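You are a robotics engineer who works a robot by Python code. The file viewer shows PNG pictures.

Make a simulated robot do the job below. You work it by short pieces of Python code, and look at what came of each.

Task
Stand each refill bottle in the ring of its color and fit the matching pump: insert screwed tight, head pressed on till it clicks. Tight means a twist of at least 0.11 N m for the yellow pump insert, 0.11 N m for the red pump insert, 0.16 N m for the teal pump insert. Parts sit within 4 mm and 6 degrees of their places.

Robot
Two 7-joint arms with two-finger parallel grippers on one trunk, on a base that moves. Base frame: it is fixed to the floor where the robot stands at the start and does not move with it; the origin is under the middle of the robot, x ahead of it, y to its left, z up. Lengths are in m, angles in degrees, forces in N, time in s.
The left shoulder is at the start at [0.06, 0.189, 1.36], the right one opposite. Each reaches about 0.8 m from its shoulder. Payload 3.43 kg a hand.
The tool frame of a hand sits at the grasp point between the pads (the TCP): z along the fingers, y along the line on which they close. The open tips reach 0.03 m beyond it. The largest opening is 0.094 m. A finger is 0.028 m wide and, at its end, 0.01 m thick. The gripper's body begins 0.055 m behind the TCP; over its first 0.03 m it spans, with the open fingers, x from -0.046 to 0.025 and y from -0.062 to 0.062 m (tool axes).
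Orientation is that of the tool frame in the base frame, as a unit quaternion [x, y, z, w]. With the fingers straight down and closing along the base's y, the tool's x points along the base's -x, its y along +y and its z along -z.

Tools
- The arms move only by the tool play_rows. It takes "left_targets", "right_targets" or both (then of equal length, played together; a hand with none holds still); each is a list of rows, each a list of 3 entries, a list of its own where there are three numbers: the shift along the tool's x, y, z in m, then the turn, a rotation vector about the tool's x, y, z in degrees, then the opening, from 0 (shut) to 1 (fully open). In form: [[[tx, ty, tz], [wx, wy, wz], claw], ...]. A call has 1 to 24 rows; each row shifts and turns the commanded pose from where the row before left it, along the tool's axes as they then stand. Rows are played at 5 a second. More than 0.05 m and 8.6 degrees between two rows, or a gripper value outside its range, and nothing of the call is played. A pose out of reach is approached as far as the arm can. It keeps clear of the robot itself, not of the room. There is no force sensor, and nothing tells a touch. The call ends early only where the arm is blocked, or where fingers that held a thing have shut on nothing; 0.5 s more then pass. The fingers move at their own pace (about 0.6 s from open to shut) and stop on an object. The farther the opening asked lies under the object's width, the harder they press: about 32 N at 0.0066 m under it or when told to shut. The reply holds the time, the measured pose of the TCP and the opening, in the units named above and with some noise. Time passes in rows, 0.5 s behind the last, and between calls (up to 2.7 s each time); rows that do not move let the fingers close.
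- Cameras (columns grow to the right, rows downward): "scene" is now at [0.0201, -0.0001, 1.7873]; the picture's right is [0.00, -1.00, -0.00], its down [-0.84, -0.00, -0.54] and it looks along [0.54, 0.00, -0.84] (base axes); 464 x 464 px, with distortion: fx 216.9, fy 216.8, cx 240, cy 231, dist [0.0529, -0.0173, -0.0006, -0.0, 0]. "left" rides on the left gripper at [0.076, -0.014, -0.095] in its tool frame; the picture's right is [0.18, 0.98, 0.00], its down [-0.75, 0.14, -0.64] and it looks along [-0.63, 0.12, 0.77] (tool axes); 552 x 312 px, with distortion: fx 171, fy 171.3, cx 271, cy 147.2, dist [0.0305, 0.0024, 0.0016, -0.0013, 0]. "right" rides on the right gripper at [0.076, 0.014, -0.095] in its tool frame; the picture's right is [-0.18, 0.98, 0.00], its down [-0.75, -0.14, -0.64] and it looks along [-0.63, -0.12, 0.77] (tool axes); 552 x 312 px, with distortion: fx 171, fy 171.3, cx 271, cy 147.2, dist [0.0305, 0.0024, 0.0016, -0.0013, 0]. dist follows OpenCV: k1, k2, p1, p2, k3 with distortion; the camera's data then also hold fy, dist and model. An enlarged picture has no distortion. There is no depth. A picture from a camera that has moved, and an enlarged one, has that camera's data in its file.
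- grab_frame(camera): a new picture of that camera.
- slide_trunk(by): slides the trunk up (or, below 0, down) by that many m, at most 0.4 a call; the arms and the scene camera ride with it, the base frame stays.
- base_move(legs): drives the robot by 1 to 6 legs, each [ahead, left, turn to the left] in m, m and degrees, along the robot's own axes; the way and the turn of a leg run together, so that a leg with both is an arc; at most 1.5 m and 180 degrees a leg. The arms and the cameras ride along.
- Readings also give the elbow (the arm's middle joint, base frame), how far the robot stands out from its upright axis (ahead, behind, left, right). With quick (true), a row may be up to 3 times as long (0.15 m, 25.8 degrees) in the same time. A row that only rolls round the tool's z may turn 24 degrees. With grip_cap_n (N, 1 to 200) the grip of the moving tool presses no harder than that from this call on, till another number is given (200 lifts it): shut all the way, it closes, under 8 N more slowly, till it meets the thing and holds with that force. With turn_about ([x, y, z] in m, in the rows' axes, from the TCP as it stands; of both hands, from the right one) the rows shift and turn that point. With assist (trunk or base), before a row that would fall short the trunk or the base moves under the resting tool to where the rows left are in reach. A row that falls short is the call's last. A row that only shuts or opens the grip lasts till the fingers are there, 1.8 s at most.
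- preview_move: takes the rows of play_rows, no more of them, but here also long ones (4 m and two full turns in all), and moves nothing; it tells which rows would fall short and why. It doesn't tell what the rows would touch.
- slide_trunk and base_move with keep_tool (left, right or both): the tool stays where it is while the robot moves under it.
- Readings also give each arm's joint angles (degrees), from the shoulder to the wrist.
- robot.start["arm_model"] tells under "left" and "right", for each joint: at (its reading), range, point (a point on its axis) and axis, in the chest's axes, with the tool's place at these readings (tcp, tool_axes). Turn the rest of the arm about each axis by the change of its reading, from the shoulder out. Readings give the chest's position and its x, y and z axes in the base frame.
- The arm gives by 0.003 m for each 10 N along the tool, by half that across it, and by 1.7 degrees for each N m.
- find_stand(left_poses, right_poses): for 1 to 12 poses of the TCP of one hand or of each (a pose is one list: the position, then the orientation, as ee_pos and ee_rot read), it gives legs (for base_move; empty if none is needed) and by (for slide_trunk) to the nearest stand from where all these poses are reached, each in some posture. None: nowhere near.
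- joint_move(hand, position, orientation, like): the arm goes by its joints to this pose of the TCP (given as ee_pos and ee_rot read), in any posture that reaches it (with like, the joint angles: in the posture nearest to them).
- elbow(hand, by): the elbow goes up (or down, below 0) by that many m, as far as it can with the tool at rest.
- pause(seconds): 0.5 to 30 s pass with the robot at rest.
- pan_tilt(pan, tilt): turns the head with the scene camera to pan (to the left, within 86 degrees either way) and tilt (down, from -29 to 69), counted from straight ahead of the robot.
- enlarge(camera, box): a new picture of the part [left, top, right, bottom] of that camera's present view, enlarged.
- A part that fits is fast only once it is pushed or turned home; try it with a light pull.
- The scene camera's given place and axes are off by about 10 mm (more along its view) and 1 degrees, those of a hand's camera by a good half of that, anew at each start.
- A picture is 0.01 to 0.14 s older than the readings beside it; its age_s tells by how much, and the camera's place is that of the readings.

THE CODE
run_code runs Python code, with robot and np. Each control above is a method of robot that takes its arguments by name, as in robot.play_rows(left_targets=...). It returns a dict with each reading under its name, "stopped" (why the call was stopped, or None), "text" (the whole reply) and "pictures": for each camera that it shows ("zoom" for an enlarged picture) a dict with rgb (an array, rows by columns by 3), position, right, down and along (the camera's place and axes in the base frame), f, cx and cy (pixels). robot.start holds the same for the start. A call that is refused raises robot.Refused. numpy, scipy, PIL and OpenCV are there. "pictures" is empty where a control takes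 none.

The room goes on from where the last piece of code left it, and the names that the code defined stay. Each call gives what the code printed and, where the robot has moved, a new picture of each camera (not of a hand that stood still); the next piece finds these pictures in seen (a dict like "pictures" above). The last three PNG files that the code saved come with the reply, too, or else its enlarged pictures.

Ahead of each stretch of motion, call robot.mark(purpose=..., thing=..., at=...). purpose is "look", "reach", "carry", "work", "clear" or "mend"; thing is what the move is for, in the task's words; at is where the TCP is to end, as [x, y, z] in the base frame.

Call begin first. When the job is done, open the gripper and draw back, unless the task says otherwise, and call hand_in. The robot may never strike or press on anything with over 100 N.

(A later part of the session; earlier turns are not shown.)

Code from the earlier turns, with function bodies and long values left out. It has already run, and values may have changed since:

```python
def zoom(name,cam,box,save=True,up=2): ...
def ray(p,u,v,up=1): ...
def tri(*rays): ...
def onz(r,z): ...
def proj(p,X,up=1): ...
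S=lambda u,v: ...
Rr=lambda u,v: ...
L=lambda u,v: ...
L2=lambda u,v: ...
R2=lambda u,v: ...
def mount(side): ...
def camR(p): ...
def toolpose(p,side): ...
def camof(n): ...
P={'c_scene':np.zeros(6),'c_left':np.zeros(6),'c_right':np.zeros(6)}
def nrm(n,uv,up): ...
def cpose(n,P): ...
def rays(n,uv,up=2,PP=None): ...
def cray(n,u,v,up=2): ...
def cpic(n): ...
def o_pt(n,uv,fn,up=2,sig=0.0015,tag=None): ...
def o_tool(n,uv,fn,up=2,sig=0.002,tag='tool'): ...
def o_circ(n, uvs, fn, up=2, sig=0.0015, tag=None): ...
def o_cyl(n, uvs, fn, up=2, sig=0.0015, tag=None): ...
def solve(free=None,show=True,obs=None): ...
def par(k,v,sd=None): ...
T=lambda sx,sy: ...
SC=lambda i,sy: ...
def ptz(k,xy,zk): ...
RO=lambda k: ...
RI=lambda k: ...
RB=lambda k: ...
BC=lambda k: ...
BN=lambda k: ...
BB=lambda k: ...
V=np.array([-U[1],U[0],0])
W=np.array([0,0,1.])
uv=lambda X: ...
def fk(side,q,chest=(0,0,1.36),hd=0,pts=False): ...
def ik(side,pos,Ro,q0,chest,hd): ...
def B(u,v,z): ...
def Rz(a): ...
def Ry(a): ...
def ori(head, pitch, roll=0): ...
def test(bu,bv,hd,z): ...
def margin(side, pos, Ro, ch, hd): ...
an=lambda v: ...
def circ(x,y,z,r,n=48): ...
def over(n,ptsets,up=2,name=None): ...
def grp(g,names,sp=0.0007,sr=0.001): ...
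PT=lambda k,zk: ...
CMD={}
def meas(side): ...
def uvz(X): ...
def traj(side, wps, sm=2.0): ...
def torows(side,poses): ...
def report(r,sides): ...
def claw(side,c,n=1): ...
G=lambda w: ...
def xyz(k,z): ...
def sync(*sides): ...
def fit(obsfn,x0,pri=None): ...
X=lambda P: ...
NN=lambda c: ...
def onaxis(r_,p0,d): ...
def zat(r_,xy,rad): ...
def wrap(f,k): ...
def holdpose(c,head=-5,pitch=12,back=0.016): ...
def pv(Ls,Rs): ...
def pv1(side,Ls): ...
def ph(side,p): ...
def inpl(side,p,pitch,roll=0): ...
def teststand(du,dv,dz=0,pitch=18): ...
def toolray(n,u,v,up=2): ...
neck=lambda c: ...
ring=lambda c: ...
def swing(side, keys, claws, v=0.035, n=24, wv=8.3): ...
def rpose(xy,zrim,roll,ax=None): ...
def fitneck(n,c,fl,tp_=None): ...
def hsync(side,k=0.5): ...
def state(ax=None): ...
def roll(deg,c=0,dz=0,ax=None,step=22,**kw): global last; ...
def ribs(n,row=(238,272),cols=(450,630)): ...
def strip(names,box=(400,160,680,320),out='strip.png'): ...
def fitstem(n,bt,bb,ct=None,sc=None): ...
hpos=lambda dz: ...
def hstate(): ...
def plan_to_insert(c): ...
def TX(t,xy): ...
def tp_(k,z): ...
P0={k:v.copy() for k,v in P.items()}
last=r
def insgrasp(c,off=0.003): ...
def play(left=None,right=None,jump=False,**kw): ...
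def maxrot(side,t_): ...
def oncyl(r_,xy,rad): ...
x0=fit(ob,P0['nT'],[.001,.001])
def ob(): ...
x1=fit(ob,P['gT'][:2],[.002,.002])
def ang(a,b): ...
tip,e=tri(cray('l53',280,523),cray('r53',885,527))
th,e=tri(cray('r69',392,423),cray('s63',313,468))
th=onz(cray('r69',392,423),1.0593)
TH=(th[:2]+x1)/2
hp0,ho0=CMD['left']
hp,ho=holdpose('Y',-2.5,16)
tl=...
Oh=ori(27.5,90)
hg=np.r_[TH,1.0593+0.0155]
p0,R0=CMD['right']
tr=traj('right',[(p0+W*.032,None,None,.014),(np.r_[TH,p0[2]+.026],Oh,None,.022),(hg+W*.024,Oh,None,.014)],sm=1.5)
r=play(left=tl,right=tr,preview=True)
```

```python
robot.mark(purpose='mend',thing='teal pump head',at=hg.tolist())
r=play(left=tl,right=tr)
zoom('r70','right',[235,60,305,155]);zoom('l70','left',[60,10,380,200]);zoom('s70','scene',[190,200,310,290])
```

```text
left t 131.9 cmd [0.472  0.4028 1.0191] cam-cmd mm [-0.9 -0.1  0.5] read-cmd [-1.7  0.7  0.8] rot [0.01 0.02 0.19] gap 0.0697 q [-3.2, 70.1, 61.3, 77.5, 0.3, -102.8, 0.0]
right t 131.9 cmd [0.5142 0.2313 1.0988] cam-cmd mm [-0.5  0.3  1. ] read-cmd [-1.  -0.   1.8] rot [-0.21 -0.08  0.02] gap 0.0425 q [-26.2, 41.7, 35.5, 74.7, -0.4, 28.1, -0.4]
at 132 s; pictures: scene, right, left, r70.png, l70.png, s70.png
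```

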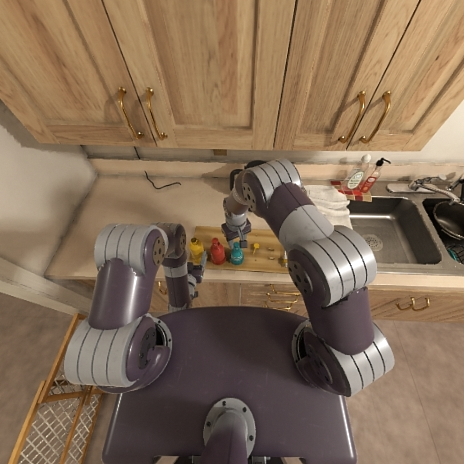

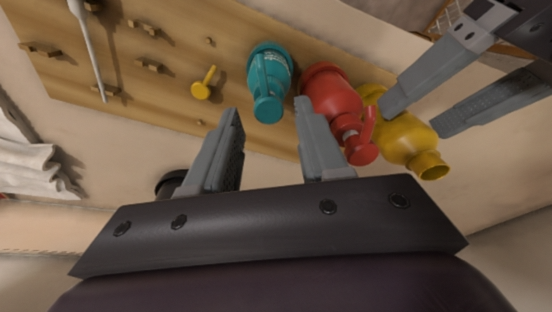

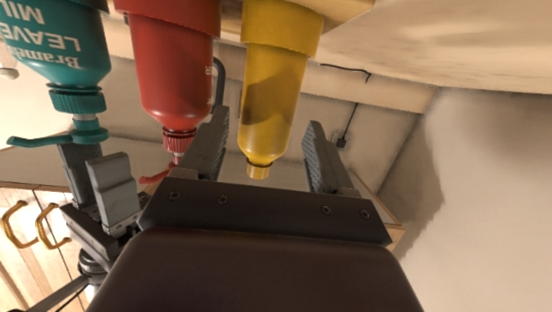

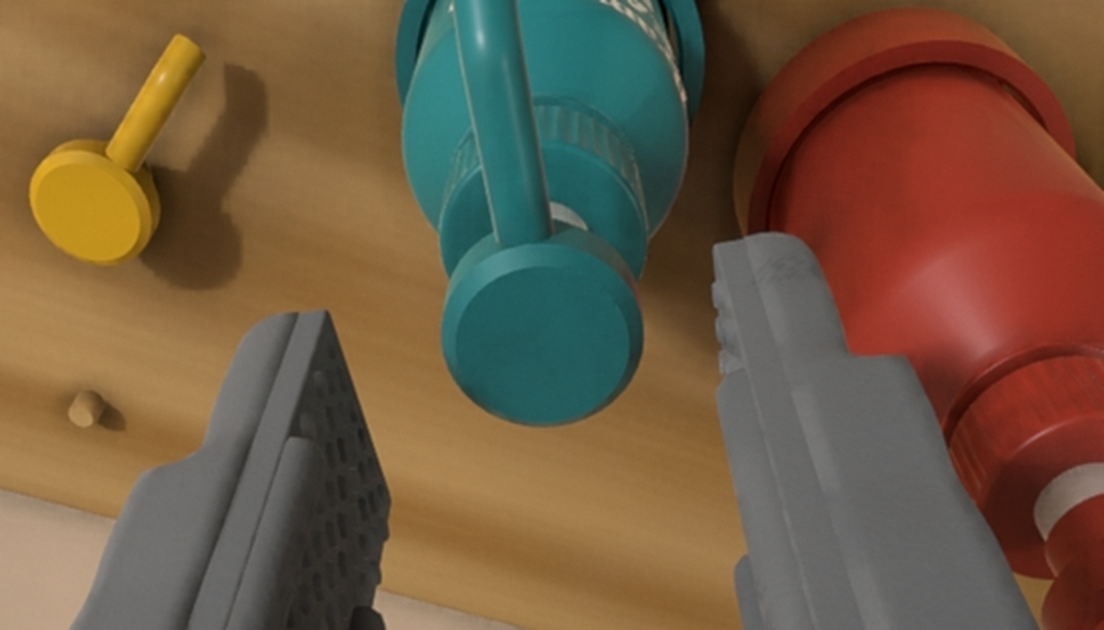

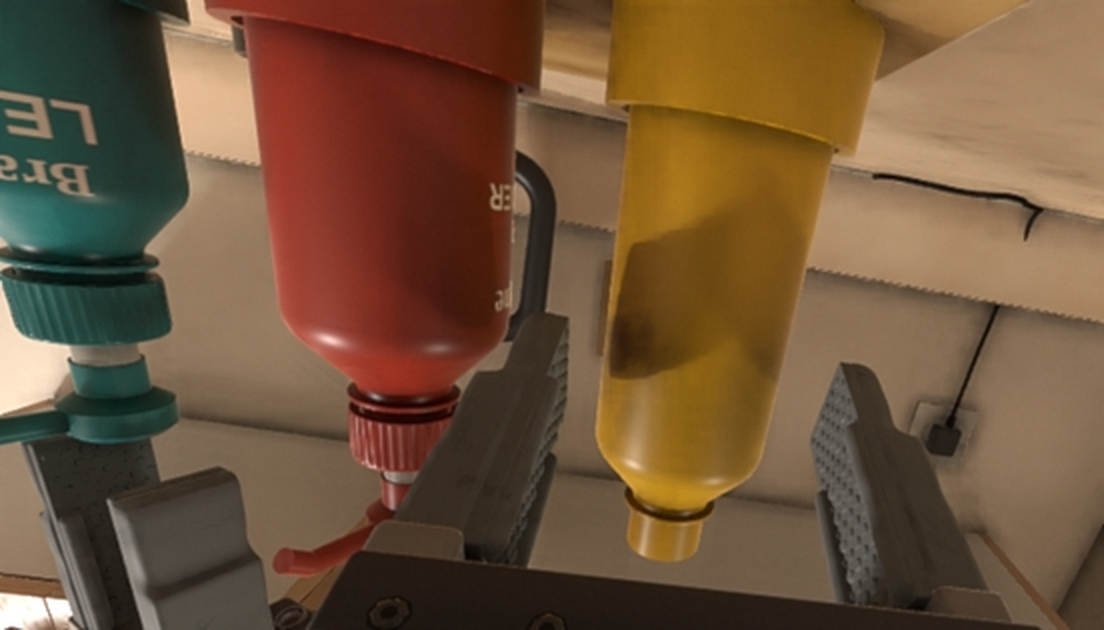

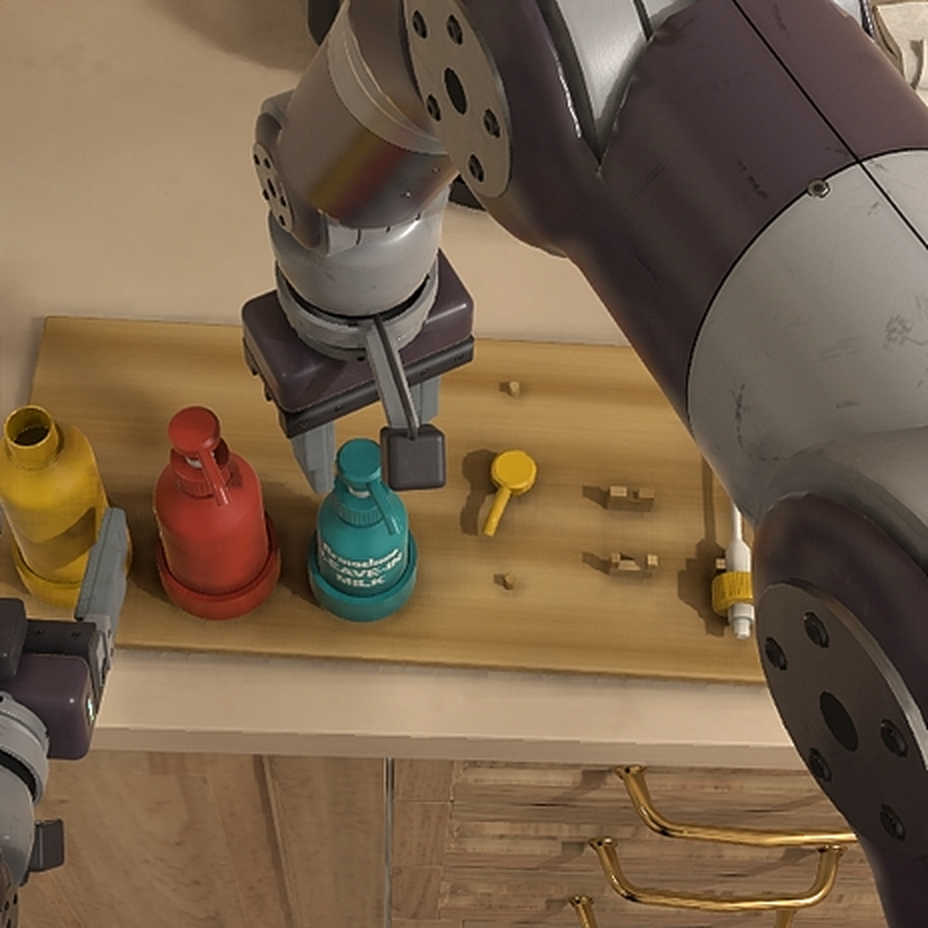

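```python
th=onz(cray('r70',542,346),1.0596); print(uvz(th),'stemY',uvz(onz(cray('s70',742,633),0.9403)),'hY',uvz(onz(cray('r70',86,211),P['zh'][0])))
hsync('right'); hg=np.r_[th[:2],1.0748]
r=play(right=traj('right',[(hg,Oh,G(.036),.009)],sm=1.5)+[(hg,Oh,0)],grip_cap_n=200)
z0=meas('right')[0][2]; zoom('r71','right',[235,60,305,155],save=False); zoom('l71','left',[0,0,150,170])
r=play(right=traj('right',[(hg-W*.009,Oh,0,.003),(hg-W*.0091,Oh,0,.0001),(hg+W*.003,Oh,0,.004)],sm=0.5))
print('rise',meas('right')[0][2]-z0)
zoom('r72','right',[235,60,305,155]); zoom('l72','left',[0,0,150,170])
```

```text
[0.5145 0.232  1.0596] stemY [0.4735 0.0188 0.9403] hY [0.5731 0.1443 0.9453]
right t 133.7 cmd [0.5145 0.232  1.0748] cam-cmd mm [-0.3 -1.  -0.8] read-cmd [-0.4 -0.7 -0.5] rot [ 0.2   0.17 -0.  ] gap 0.0247 q [-25.9, 45.9, 35.8, 72.1, 0.6, 26.3, -1.5]
right t 135.8 cmd [0.5145 0.232  1.0778] cam-cmd mm [-0.4 -0.  -0.3] read-cmd [-0.6  0.5 -0.8] rot [0.29 0.1  0.05] gap 0.0247 q [-26.0, 45.6, 35.6, 72.2, 0.5, 26.6, -1.4]
rise 0.003529329311384055
at 136 s; pictures: scene, right, l71.png, r72.png, l72.png
```

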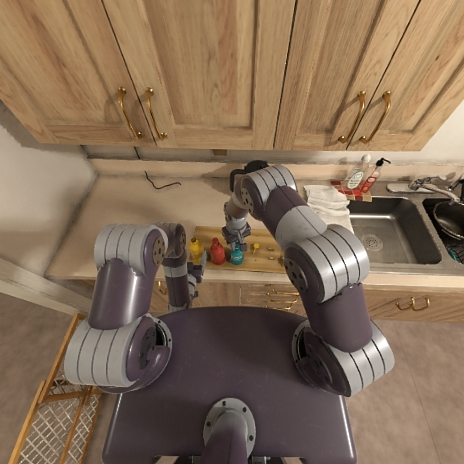

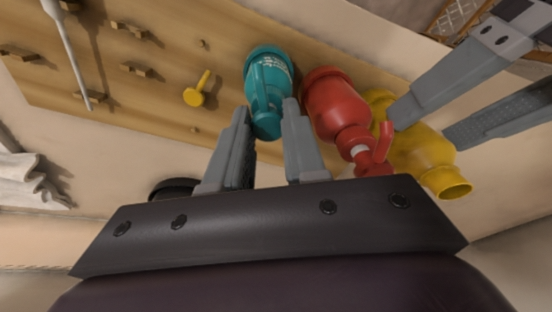

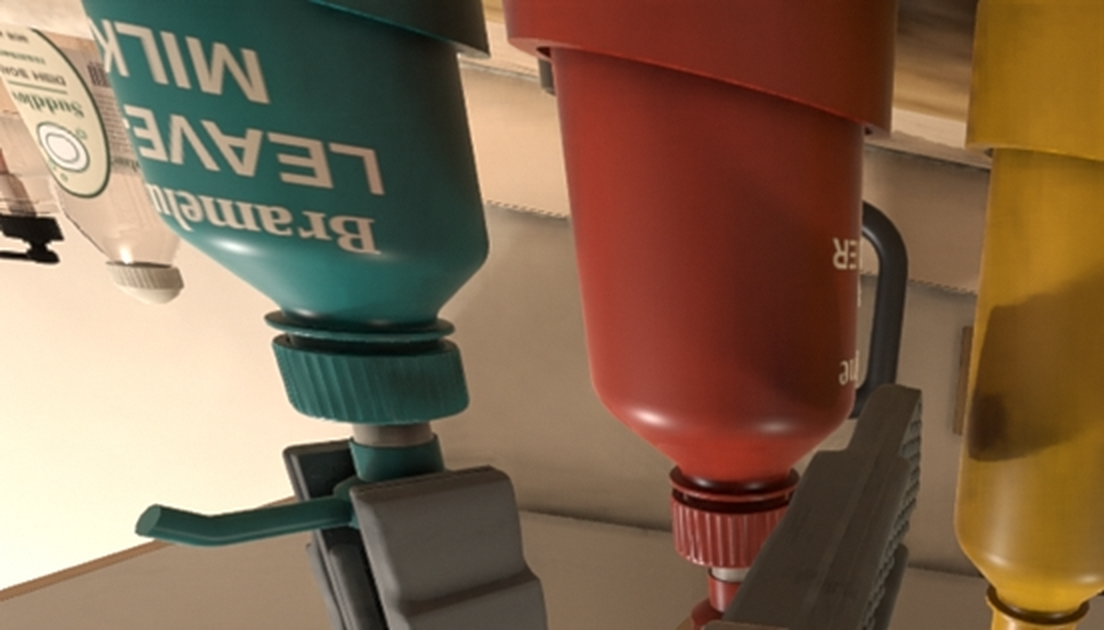

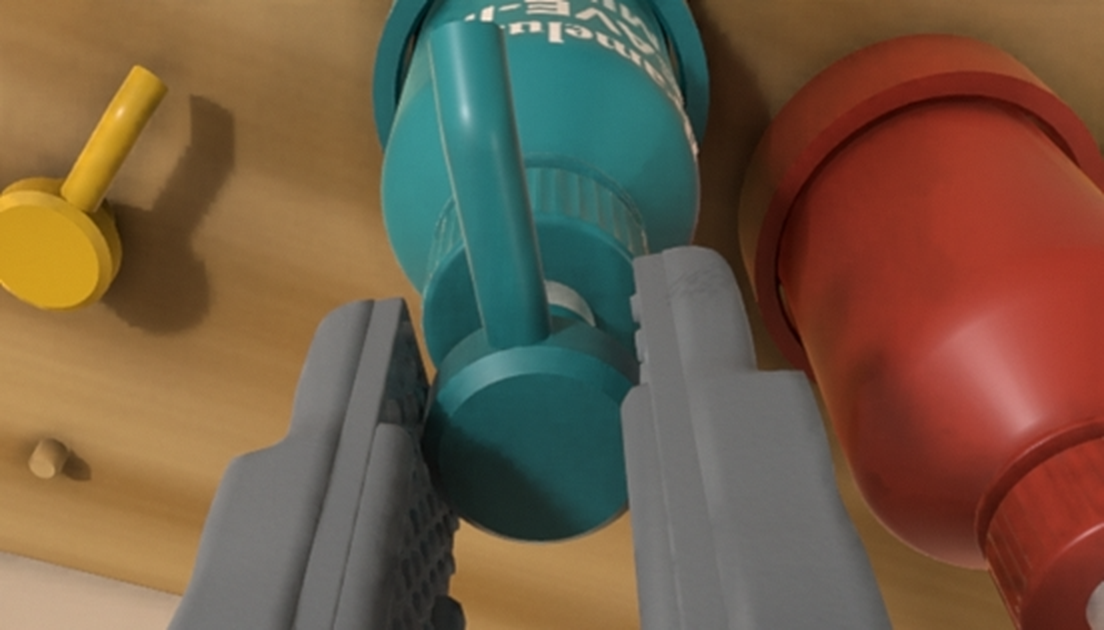

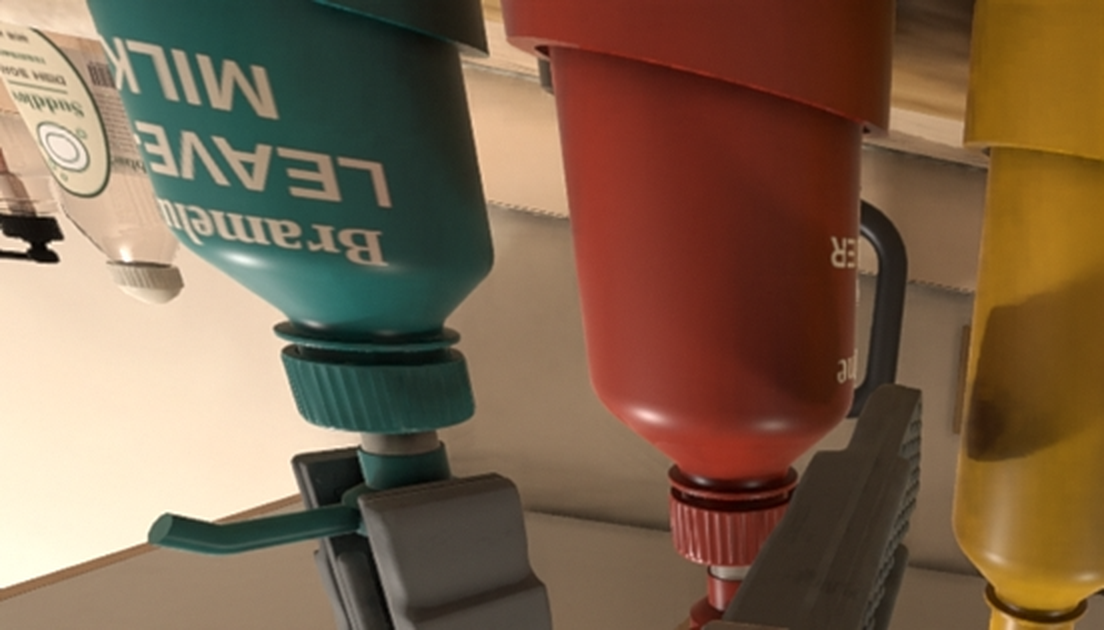

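```python
r=play(right=[(hg-W*.001,Oh,0)],quiet=True)
robot.mark(purpose='clear',thing='teal pump head',at=(hg+W*.04).tolist())
r=play(right=claw('right',G(.042))); assert r['right_finger_gap']>0.038
def ob(): o_cyl('l70',[(629,115),(597,420),(831,160),(765,440)],lambda P:np.r_[P['_x'],P['bY'][2]],sig=.002)
x=fit(ob,P['nY'],[.001,.001]); print(uv(x),uv(P['nY'])); P['nY']=x
hsync('left'); hp,ho=holdpose('Y',-2.5,16)
tr,gp,go=plan_to_insert('Y')
tl=traj('left',[(hp,ho,G(.068),.006)],sm=1.5)
for a_ in tr: print('R',uvz(a_[0]),round(a_[2]*.094,3))
r=play(left=tl,right=tr,preview=True); assert 'every row' in r['text']
robot.mark(purpose='reach',thing='yellow pump insert',at=gp.tolist())
r=play(left=tl,right=tr)
zoom('s73','scene',[245,225,323,303]);zoom('l73','left',[0,0,400,200])
```

```text
right t 136.7 cmd [0.5145 0.232  1.0738] cam-cmd mm [ 0.3 -0.2 -0.8] read-cmd [-0.  -0.6 -1.4] rot [ 0.11 -0.2   0.08] gap 0.0424 q [-26.1, 45.9, 35.9, 72.2, 0.1, 25.8, -0.9]
_x [0.6166 0.2254] +- [0.8 0.3]
rms 0.5108302138951908
[0.5209 0.3996] [0.521  0.4007]
R [0.5145 0.232  1.0785] 0.042
R [0.5145 0.232  1.0917] 0.043
R [0.5126 0.2259 1.1061] 0.044
R [0.5054 0.2022 1.11  ] 0.044
R [0.4948 0.1672 1.105 ] 0.044
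R [0.486  0.1379 1.0942] 0.044
R [0.4788 0.1143 1.0782] 0.044
R [0.472  0.0917 1.0618] 0.044
R [0.466  0.0727 1.0455] 0.044
R [0.4616 0.0605 1.0296] 0.044
R [0.4581 0.0521 1.0137] 0.045
R [0.4546 0.0437 0.9978] 0.045
R [0.4511 0.0354 0.982 ] 0.045
R [0.4476 0.027  0.9661] 0.046
R [0.4451 0.0208 0.9545] 0.046
R [0.4442 0.0186 0.9503] 0.046
every row is in reach
left t 140.9 cmd [0.5056 0.4003 1.0094] cam-cmd mm [-0.6 -0.6  0.2] read-cmd [ 0.6 -1.1  1.2] rot [0.22 0.07 0.22] gap 0.0697 q [-3.4, 71.3, 57.3, 74.1, 0.5, -96.6, 0.1]
right t 140.9 cmd [0.4442 0.0186 0.9503] cam-cmd mm [-0.4 -2.6 -0.7] read-cmd [ 0.8 -1.6  0.3] rot [-0.04  0.01  0.05] gap 0.0453 q [7.3, 99.5, 65.5, 34.4, -4.4, -109.6, -1.6]
at 141 s; pictures: scene, right, left, s73.png, l73.png
```

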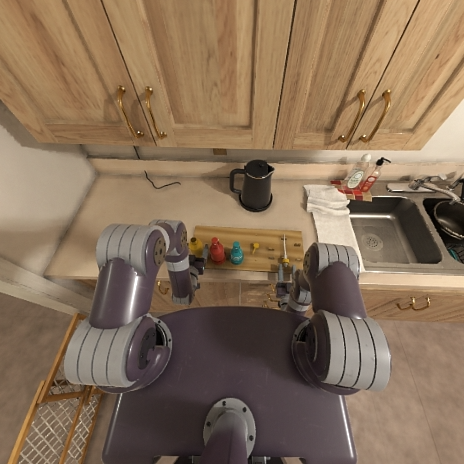

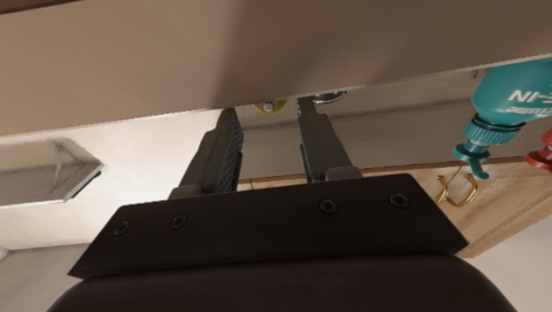

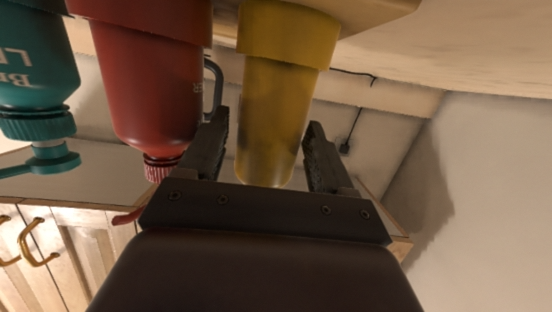

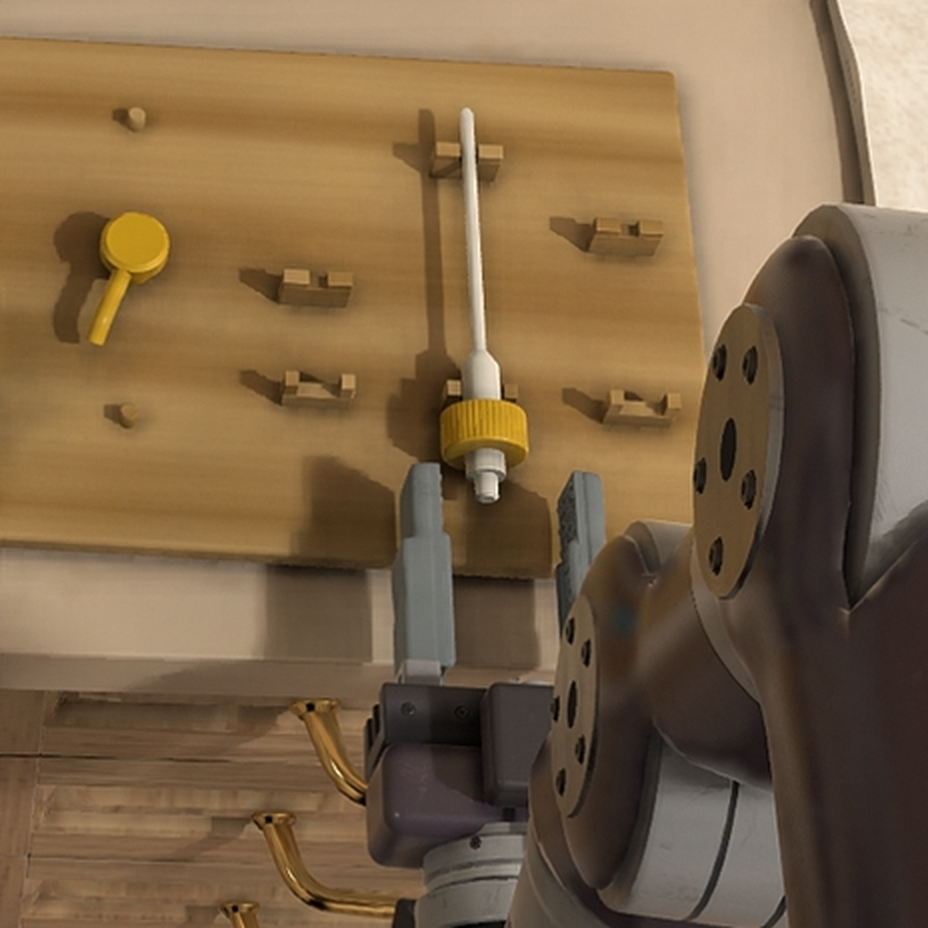

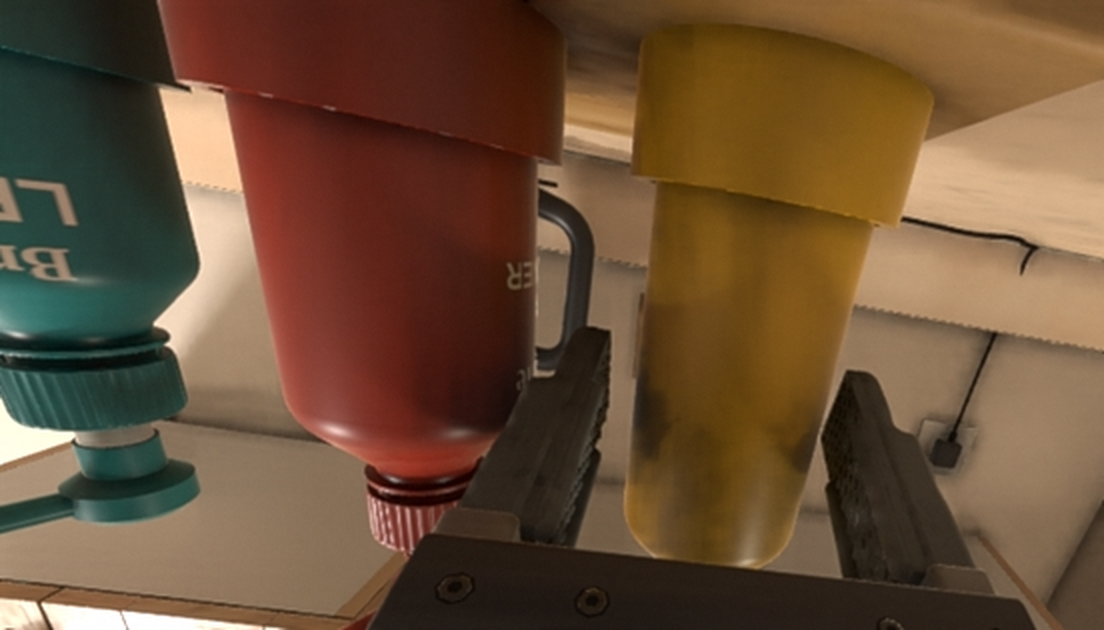

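```python
print('stemY',uvz(onz(cray('s73',487,497),0.9403)),uv(P['stemY']))
hsync('right',0.8); gp,go=insgrasp('Y',off=0.0015)
tr=traj('right',[(gp-go[:,2]*.013+W*.002,go,G(.045),.011),(gp,go,G(.043),.008)],sm=1.5)
r=play(right=tr)
e=meas('right')[0]-gp; assert np.linalg.norm(e)<0.003
r=play(right=claw('right',0),grip_cap_n=15)
zoom('s74','scene',[245,225,323,303])
p0,R0=CMD['right']; pa=p0+W*.025
tipT=xyz('nY',P['bY'][3]+0.012); Rtop=inpl('right',tipT,84); top=tipT-Rtop[:,2]*.1615
dh0=-2.55-ph('right',pa)
w=[(pa,R0,0,.014)]+swing('right',[(0,pa,-.3,0,dh0),(.16,B(.48,.04,1.06),17,0,0),(.52,B(.49,.15,1.21),60,-36,0),(.8,B(.502,.29,1.275),80,-62,0),(.95,top+W*.012,84,-74,0),(1,top,84,-76,0)],[0]*6,v=.042,n=30,wv=8.45)
tr=traj('right',w); print(len(tr),maxrot('right',tr))
for p_,R_,_ in tr: print(uvz(p_),'tip',uvz(p_+R_[:,2]*.1615),'cam',uvz(p_+R_@[.085,.014,-.1]))
r=play(right=tr,preview=True)
AX=np.array([0.0015,0,0.031])
print(pv1('right',tr[1::2]+[tr[-1],(*rpose(P['nY'],1.0765+.06,-130),0),(*rpose(P['nY'],1.0765+.012,-163),0)]+[(*rpose(P['nY'],1.0765-.012,a_),0) for a_ in (-163,-80,0,80,165)]))
```

```text
stemY [0.4722 0.0186 0.9403] [0.4727 0.0187]
right t 142.3 cmd [0.4742 0.0186 0.9418] cam-cmd mm [-0.6  1.7  0.5] read-cmd [-0.6  1.1 -0.5] rot [-0.2  -0.2  -0.03] gap 0.0422 q [4.6, 102.1, 63.9, 26.2, -1.4, -102.7, -0.5]
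right t 143.4 cmd [0.4742 0.0186 0.9418] cam-cmd mm [0.2 0.7 0.6] read-cmd [-0.8  0.7 -0.6] rot [-0.17  0.15  0.  ] gap 0.0299 q [4.8, 101.8, 64.1, 26.5, -1.7, -102.5, -0.5]
23 8.101928793812002
[0.4742 0.0186 0.9452] tip [0.6355 0.0114 0.9461] cam [0.3754 0.0371 0.8597]
[0.4742 0.0187 0.9549] tip [0.6355 0.0115 0.9556] cam [0.3753 0.0371 0.8695]
[0.475  0.0215 0.9764] tip [0.6362 0.0152 0.9706] cam [0.3726 0.0395 0.895 ]
[0.4768 0.0285 1.0097] tip [0.6369 0.0244 0.9882] cam [0.3668 0.0453 0.9388]
[0.4792 0.0387 1.0463] tip [0.6353 0.0382 1.005 ] cam [0.3607 0.0517 0.9895]
[0.481  0.0512 1.0742] tip [0.6315 0.0557 1.0158] cam [0.3565 0.0559 1.0304]
[0.4823 0.0652 1.0944] tip [0.6261 0.0751 1.0215] cam [0.3544 0.058  1.0626]
[0.4836 0.0792 1.1134] tip [0.6193 0.0938 1.0272] cam [0.3544 0.06   1.0941]
[0.4848 0.093  1.1322] tip [0.6113 0.1116 1.0335] cam [0.3567 0.0621 1.1258]
[0.4861 0.1067 1.1509] tip [0.6021 0.1282 1.0407] cam [0.3611 0.0647 1.1577]
[0.4873 0.1203 1.1695] tip [0.592  0.1436 1.0488] cam [0.3678 0.068  1.1895]
[0.4885 0.134  1.1879] tip [0.5812 0.1581 1.0578] cam [0.3765 0.0725 1.2209]
[0.4899 0.1496 1.2048] tip [0.5706 0.174  1.0671] cam [0.3874 0.0795 1.2497]
[0.4917 0.1695 1.2185] tip [0.5617 0.1944 1.0751] cam [0.4005 0.0912 1.273 ]
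[0.4937 0.1928 1.2299] tip [0.5541 0.218  1.0822] cam [0.4152 0.1071 1.2925]
[0.4957 0.2168 1.241 ] tip [0.5466 0.2413 1.0897] cam [0.4312 0.1256 1.3112]
[0.4978 0.2411 1.2523] tip [0.5393 0.2637 1.0979] cam [0.448  0.1465 1.3297]
[0.4999 0.2659 1.2637] tip [0.532  0.2855 1.1067] cam [0.4656 0.1699 1.3476]
[0.5022 0.2942 1.2705] tip [0.5265 0.3108 1.1117] cam [0.4832 0.1985 1.3593]
[0.5045 0.3283 1.2696] tip [0.5234 0.3427 1.1098] cam [0.5004 0.2338 1.3616]
[0.5069 0.3636 1.2623] tip [0.5218 0.3764 1.1021] cam [0.5165 0.2717 1.3567]
[0.5082 0.3841 1.254 ] tip [0.5211 0.3957 1.0934] cam [0.5266 0.2949 1.3495]
[0.5085 0.3882 1.2491] tip [0.5209 0.3996 1.0885] cam [0.5293 0.2999 1.345 ]
every row is in reach
every row is in reach
at 143 s; pictures: scene, right, s74.png
```

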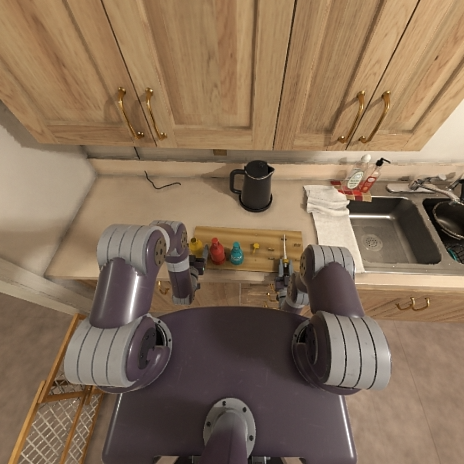

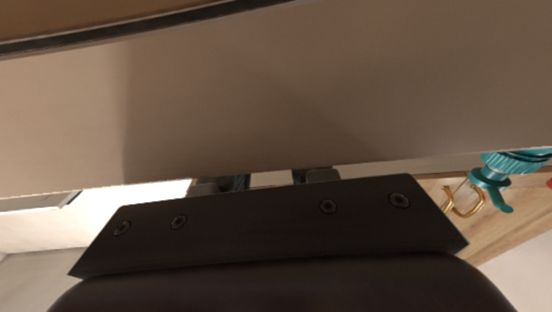

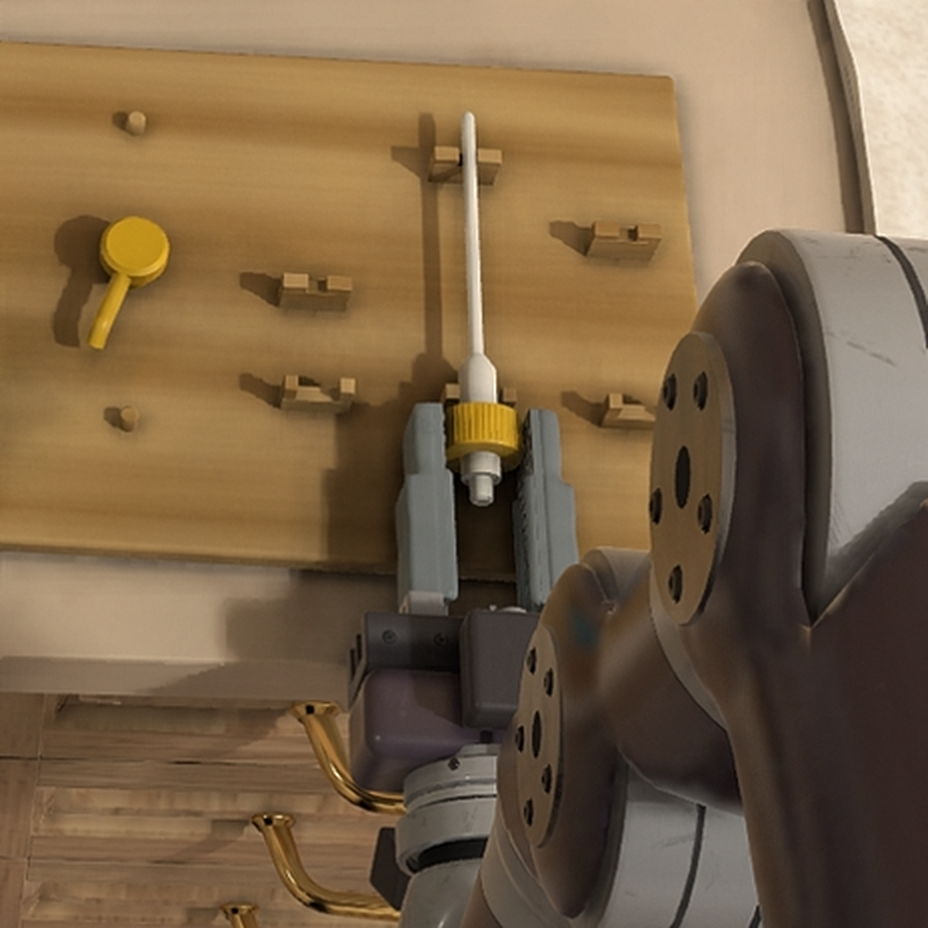

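```python
robot.mark(purpose='carry',thing='yellow pump insert',at=xyz('nY',P['bY'][3]+.022).tolist())
r=play(right=tr); report(r,['left'])
zoom('r75','right',[235,45,305,145]);zoom('l75','left',[180,10,380,190]);zoom('s75','scene',[160,190,250,280])
```

```text
right t 147.4 cmd [0.5085 0.3882 1.2491] cam-cmd mm [ -12.5 -181.3  -12.3] read-cmd [ -12.5 -181.5  -13.3] rot [ 14.78  -9.16 -47.1 ] gap 0.0299 q [-24.5, 11.8, 32.7, 108.5, -5.1, 5.1, -40.4]
left t 147.4 cmd [0.5056 0.4003 1.0094] cam-cmd mm [-0.5 -0.1 -0.1] read-cmd [ 0.7 -0.5  1. ] rot [0.2  0.08 0.23] gap 0.0697 q [-3.4, 72.0, 57.1, 73.4, 0.5, -96.5, 0.1]
at 147 s; pictures: scene, right, r75.png, l75.png, s75.png
```

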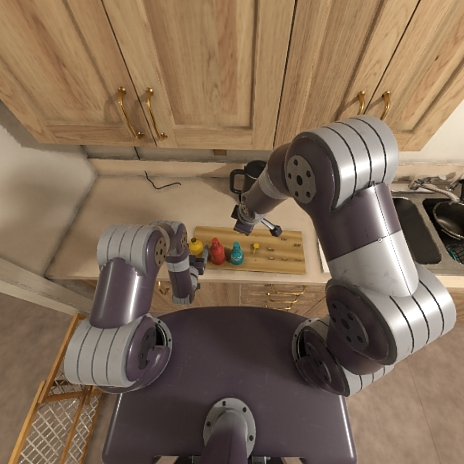

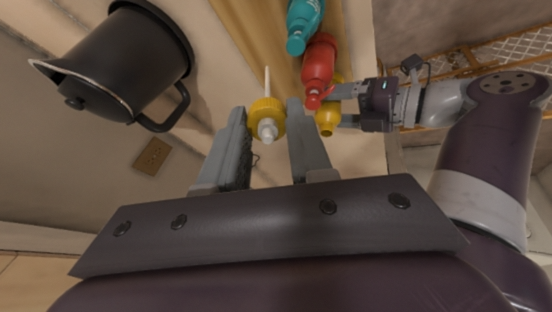

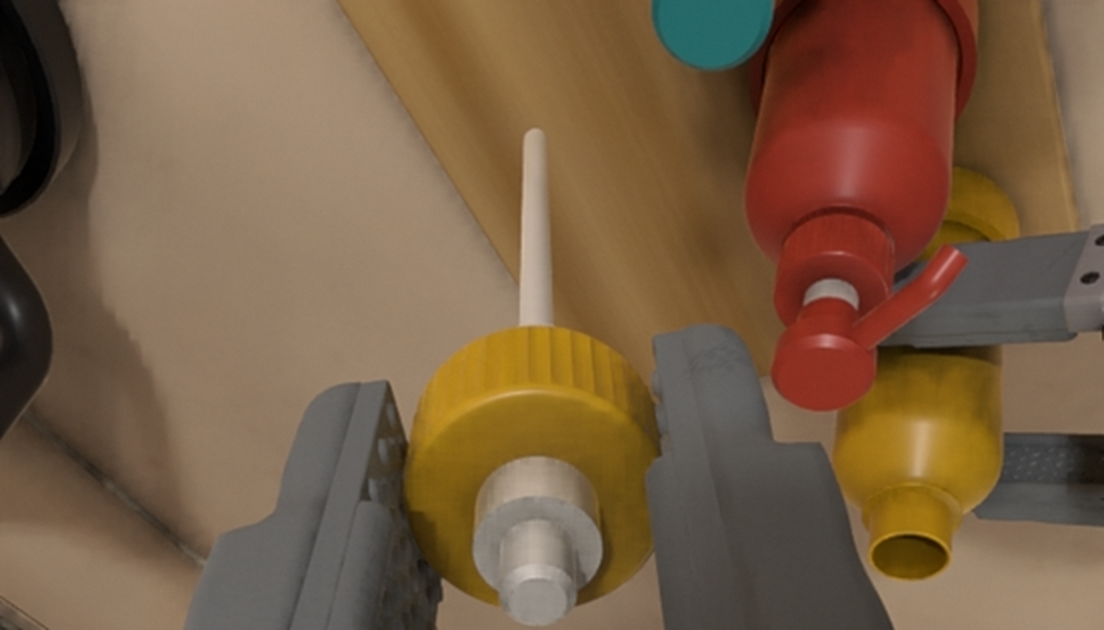

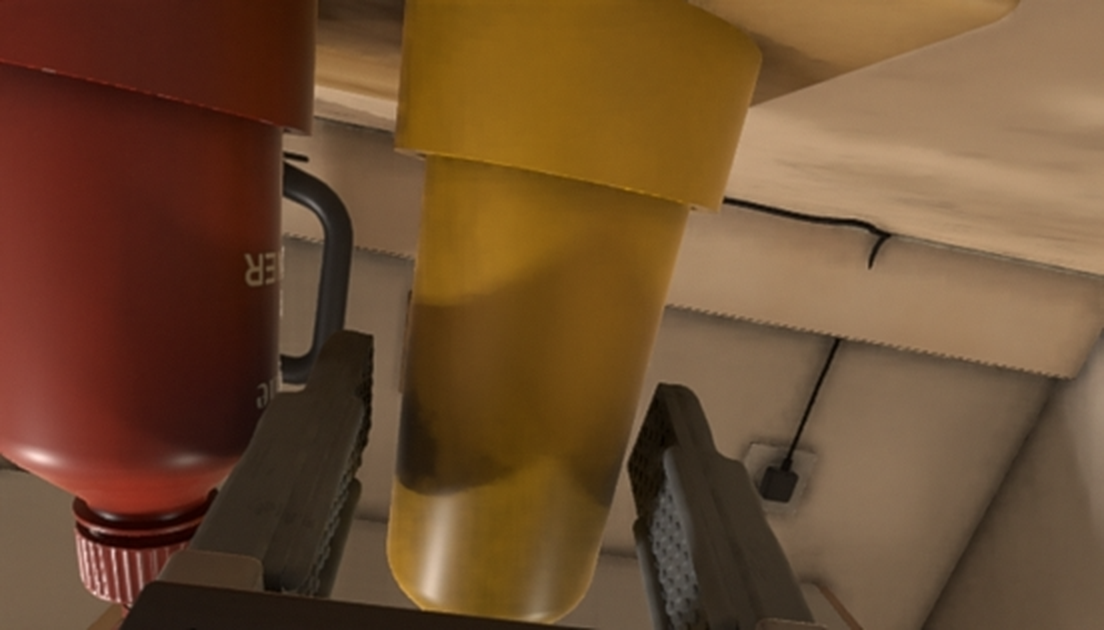

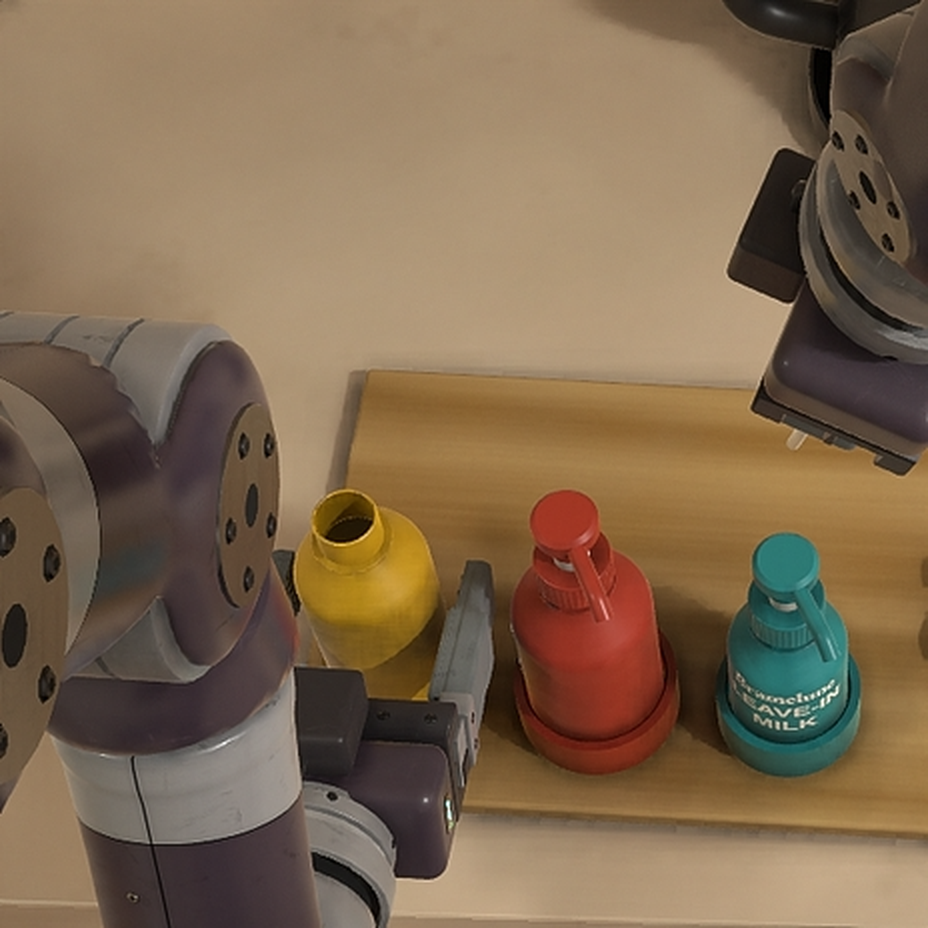

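```python
print(last['text']); print(last.keys())
sync('right')
rest=tr[16:]
print(maxrot('right',rest)); print(pv1('right',rest))
```

```text
time_s: 147.4
left_ee_pos: [0.6027, 0.2299, 1.0104]
left_ee_rot: [0.137, 0.787, -0.102, 0.593]
left_finger_gap: 0.0697
left_joint angles: [-3.4, 72.0, 57.1, 73.4, 0.5, -96.5, 0.1]
left_elbow: [0.4854, 0.2738, 1.3305]
right_ee_pos: [0.5351, 0.0488, 1.2358]
right_ee_rot: [-0.439, 0.879, -0.065, 0.177]
right_finger_gap: 0.0299
right_joint angles: [-24.5, 11.8, 32.7, 108.5, -5.1, 5.1, -40.4]
right_elbow: [0.3026, 0.0202, 1.6525]
right hand out of reach, approached as far as the arm can: row 16 (row 16: the arm can't take that pose from this posture; short by 0.012 m and 4.0 degrees)
right joints allow a turn about the tool's z of: [210.0, -290.0]
trunk travel left (down, up): [-0.981, 0.009]
robot x, y, heading: [0.1344, 0.1967, -16.9]
stands out: [0.473, 0.259, 0.259, 0.275]
chest position: [0.1361, 0.1955, 1.408]
chest axes: [[0.9574, -0.2888, -0.0016], [0.2888, 0.9574, -0.0003], [0.0017, -0.0002, 1.0]]
head pan, tilt: [0.2, 57.0]
dict_keys(['stopped', 'text', 'time_s', 'left_ee_pos', 'left_ee_rot', 'left_finger_gap', 'left_joint angles', 'left_elbow', 'right_ee_pos', 'right_ee_rot', 'right_finger_gap', 'right_joint angles', 'right_elbow', 'right hand out of reach, approached as far as the arm can', "right joints allow a turn about the tool's z of", 'trunk travel left (down, up)', 'robot x, y, heading', 'stands out', 'chest position', 'chest axes', 'head pan, tilt', 'pictures'])
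11.803282224025654
every row is in reach
at 147 s; pictures: scene
```

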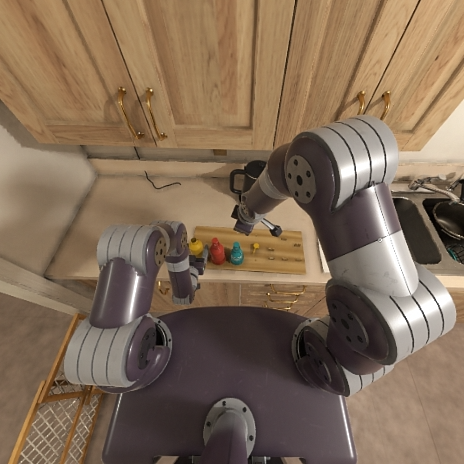

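```python
_play2=play
def play(**kw):
    r=_play2(**kw)
    if not kw.get('preview') and 'out of reach' in r['text']:
        print([l for l in r['text'].split('\n') if 'reach' in l]); sync('left','right'); raise RuntimeError('fell short')
    return r
s0=onz(toolray('r75',540,601),-0.002); s1=onz(toolray('r75',535,136),0.159); print('stem',s0,'tip',s1,'tilt',np.degrees((s1-s0)[:2]/0.161))
AX=s0+(s1-s0)*0.033/0.161; print('AX',AX)
w=[(p_+W*0.004,R_,0,.035,7) for p_,R_,_ in tr[16:20]]+[(top+W*.018,tr[-1][1],0,.03,7)]
t3=traj('right',w); r=play(right=t3,preview=True); assert 'every row' in r['text']
r=play(right=t3); report(r,['left'])
zoom('r76','right',[235,45,305,145]);zoom('s76','scene',[160,190,250,280])
```

```text
stem [ 0.0019  0.0006 -0.002 ] tip [ 0.0032 -0.0013  0.159 ] tilt [ 0.46263673 -0.67616137]
AX [0.00216646 0.00021056 0.031     ]
every row is in reach
right t 149.9 cmd [0.5085 0.3882 1.2671] cam-cmd mm [-1.7  0.7  0.1] read-cmd [-1.9 -0.  -1.9] rot [ 0.3  -0.22  0.15] gap 0.0299 q [-42.6, 39.4, 13.4, 72.5, -0.1, 48.2, -75.5]
left t 149.9 cmd [0.5056 0.4003 1.0094] cam-cmd mm [ 0.4  0.7 -1.5] read-cmd [ 0.2 -0.1  0.8] rot [ 0.11 -0.    0.21] gap 0.0697 q [-3.5, 72.0, 57.1, 73.5, 0.6, -96.6, 0.1]
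at 150 s; pictures: scene, right, r76.png, s76.png
```

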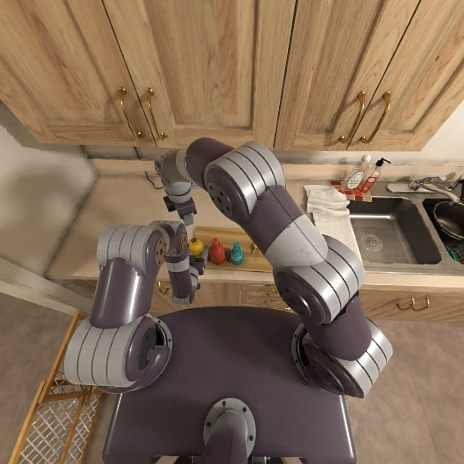

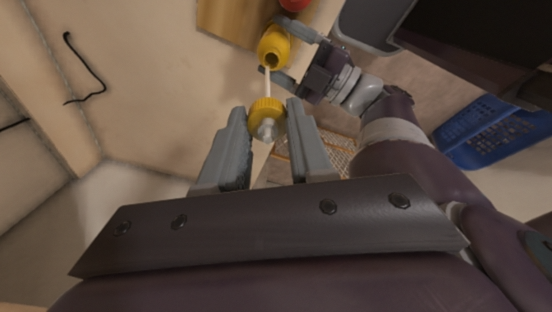

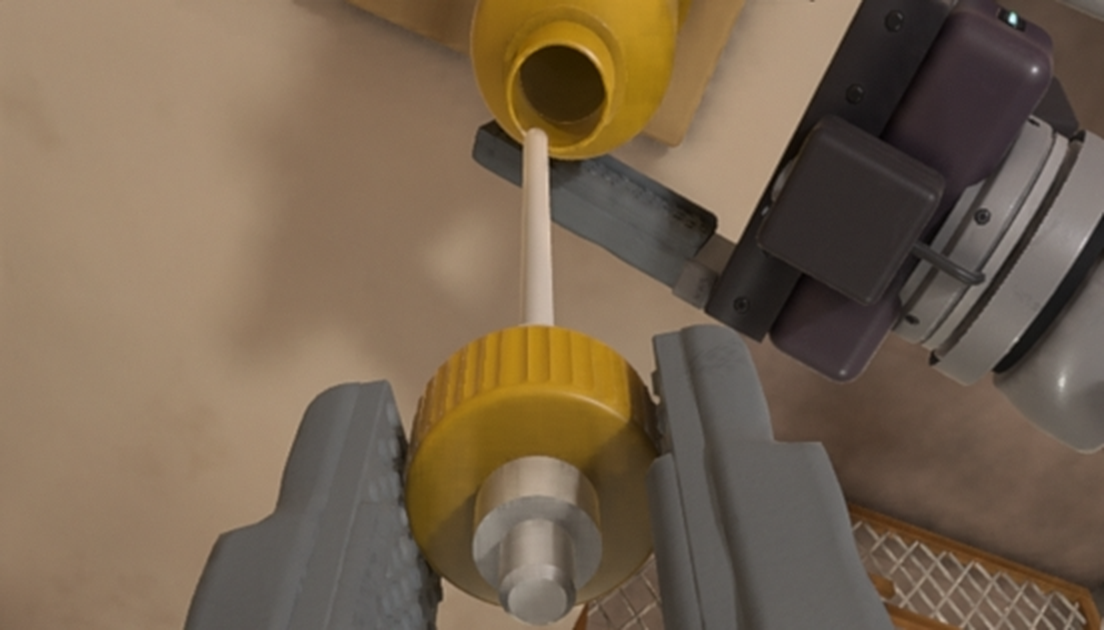

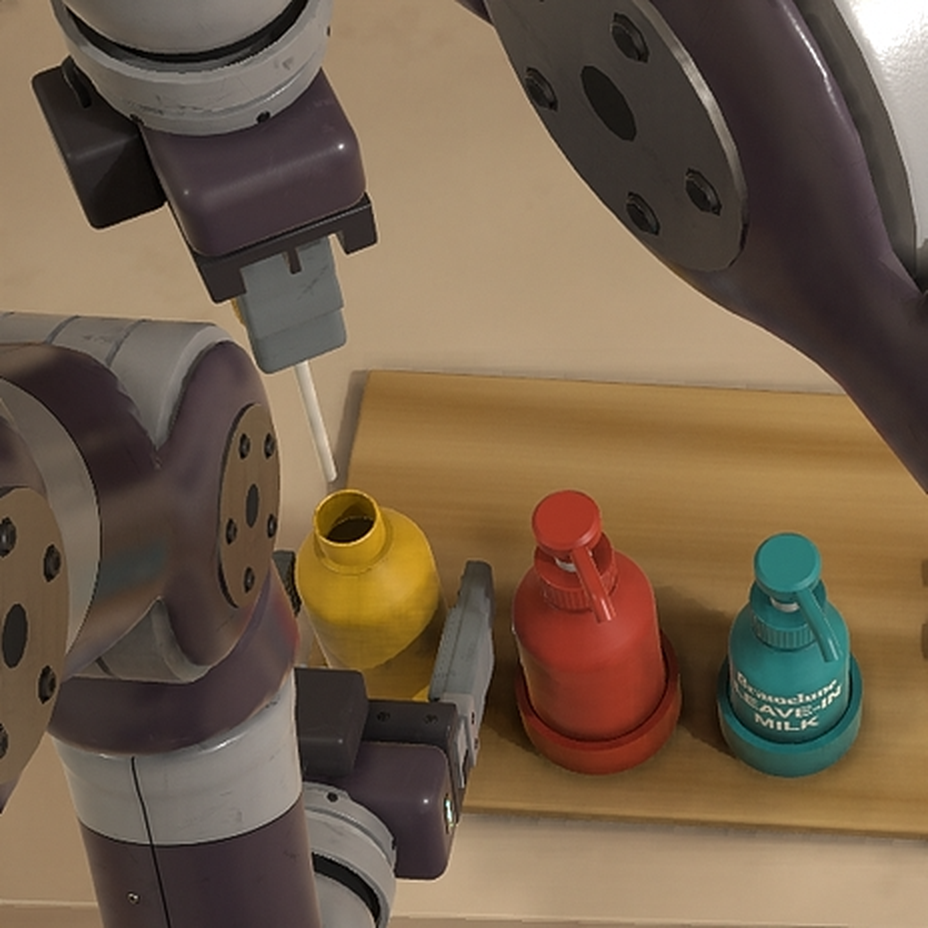

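```python
def ob(): o_circ('r76',[(506,95),(614,97),(560,38),(562,152)],lambda P:np.r_[P['_x'],0.0125],sig=.001)
xn=fit(ob,[*P['nY'],P['bY'][3]],[.005,.005,.0005]); tipw,e=tri(cray('r76',535,136),cray('s76',333,477)); tp,Rt=meas('right')
print('neck',uvz(xn),'tip',uvz(tipw),e,'tip in tool',(Rt.T@(tipw-tp)).round(4))
assert np.linalg.norm(xn[:2]-P['nY'])<0.003
P['nY']=(xn[:2]+P['nY'])/2; ztop=P['bY'][3]; hsync('right',0.7); N=xyz('nY',ztop)
def feed(s,pitch,ro):  # s: tool z of the insert's axis point that is at the neck's centre
    Ro=inpl('right',N,pitch,ro); a_=s0+(s1-s0)*(s+.002)/.161; return N-Ro@a_,Ro
w=[(*feed(.172,84,-80),0,.011),(*feed(.145,84.5,-92),0,.012),(*feed(.11,87,-117),0,.015),(*feed(.075,90,-142),0,.015),(*feed(.05,90,-161),0,.015),(*feed(.043,90,-163),0,.01)]
tr=traj('right',w,sm=1.5)
pl=CMD['left'][0]-V*0.0002; Rl=CMD['left'][1]
tl=[(pl,Rl,G(.064))]+[(pl,Rl,G(.061))]*6+[(pl,Rl,0)]
r=play(left=tl,right=tr,preview=True); assert 'every row' in r['text']
r=play(left=tl,right=tr)
zoom('r77','right',[235,70,305,150]);zoom('s77','scene',[160,195,238,273])
```

```text
_x [0.6153 0.2256 1.0766] +- [0.3 0.3 0.5]
rms 0.638771674204993
neck [0.5196 0.3994 1.0766] tip [0.5223 0.4008 1.1024] [0.0003, 0.0003] tip in tool [ 0.0017 -0.0015  0.1659]
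every row is in reach
left t 153.8 cmd [0.5056 0.4001 1.0094] cam-cmd mm [-1.5 -0.9 -1.5] read-cmd [-0.7 -0.2 -0.2] rot [-0.03 -0.13  0.2 ] gap 0.0525 q [-3.9, 72.3, 57.2, 73.2, 1.0, -96.8, 0.4]
right t 153.8 cmd [0.5182 0.3986 1.1195] cam-cmd mm [-0.7  0.8 -0.3] read-cmd [-0.5  0.8 -1.6] rot [-0.07 -0.11 -0.16] gap 0.0299 q [-42.5, 63.1, 13.3, 56.7, -0.2, 46.7, -162.2]
at 154 s; pictures: scene, right, left, r77.png, s77.png
```

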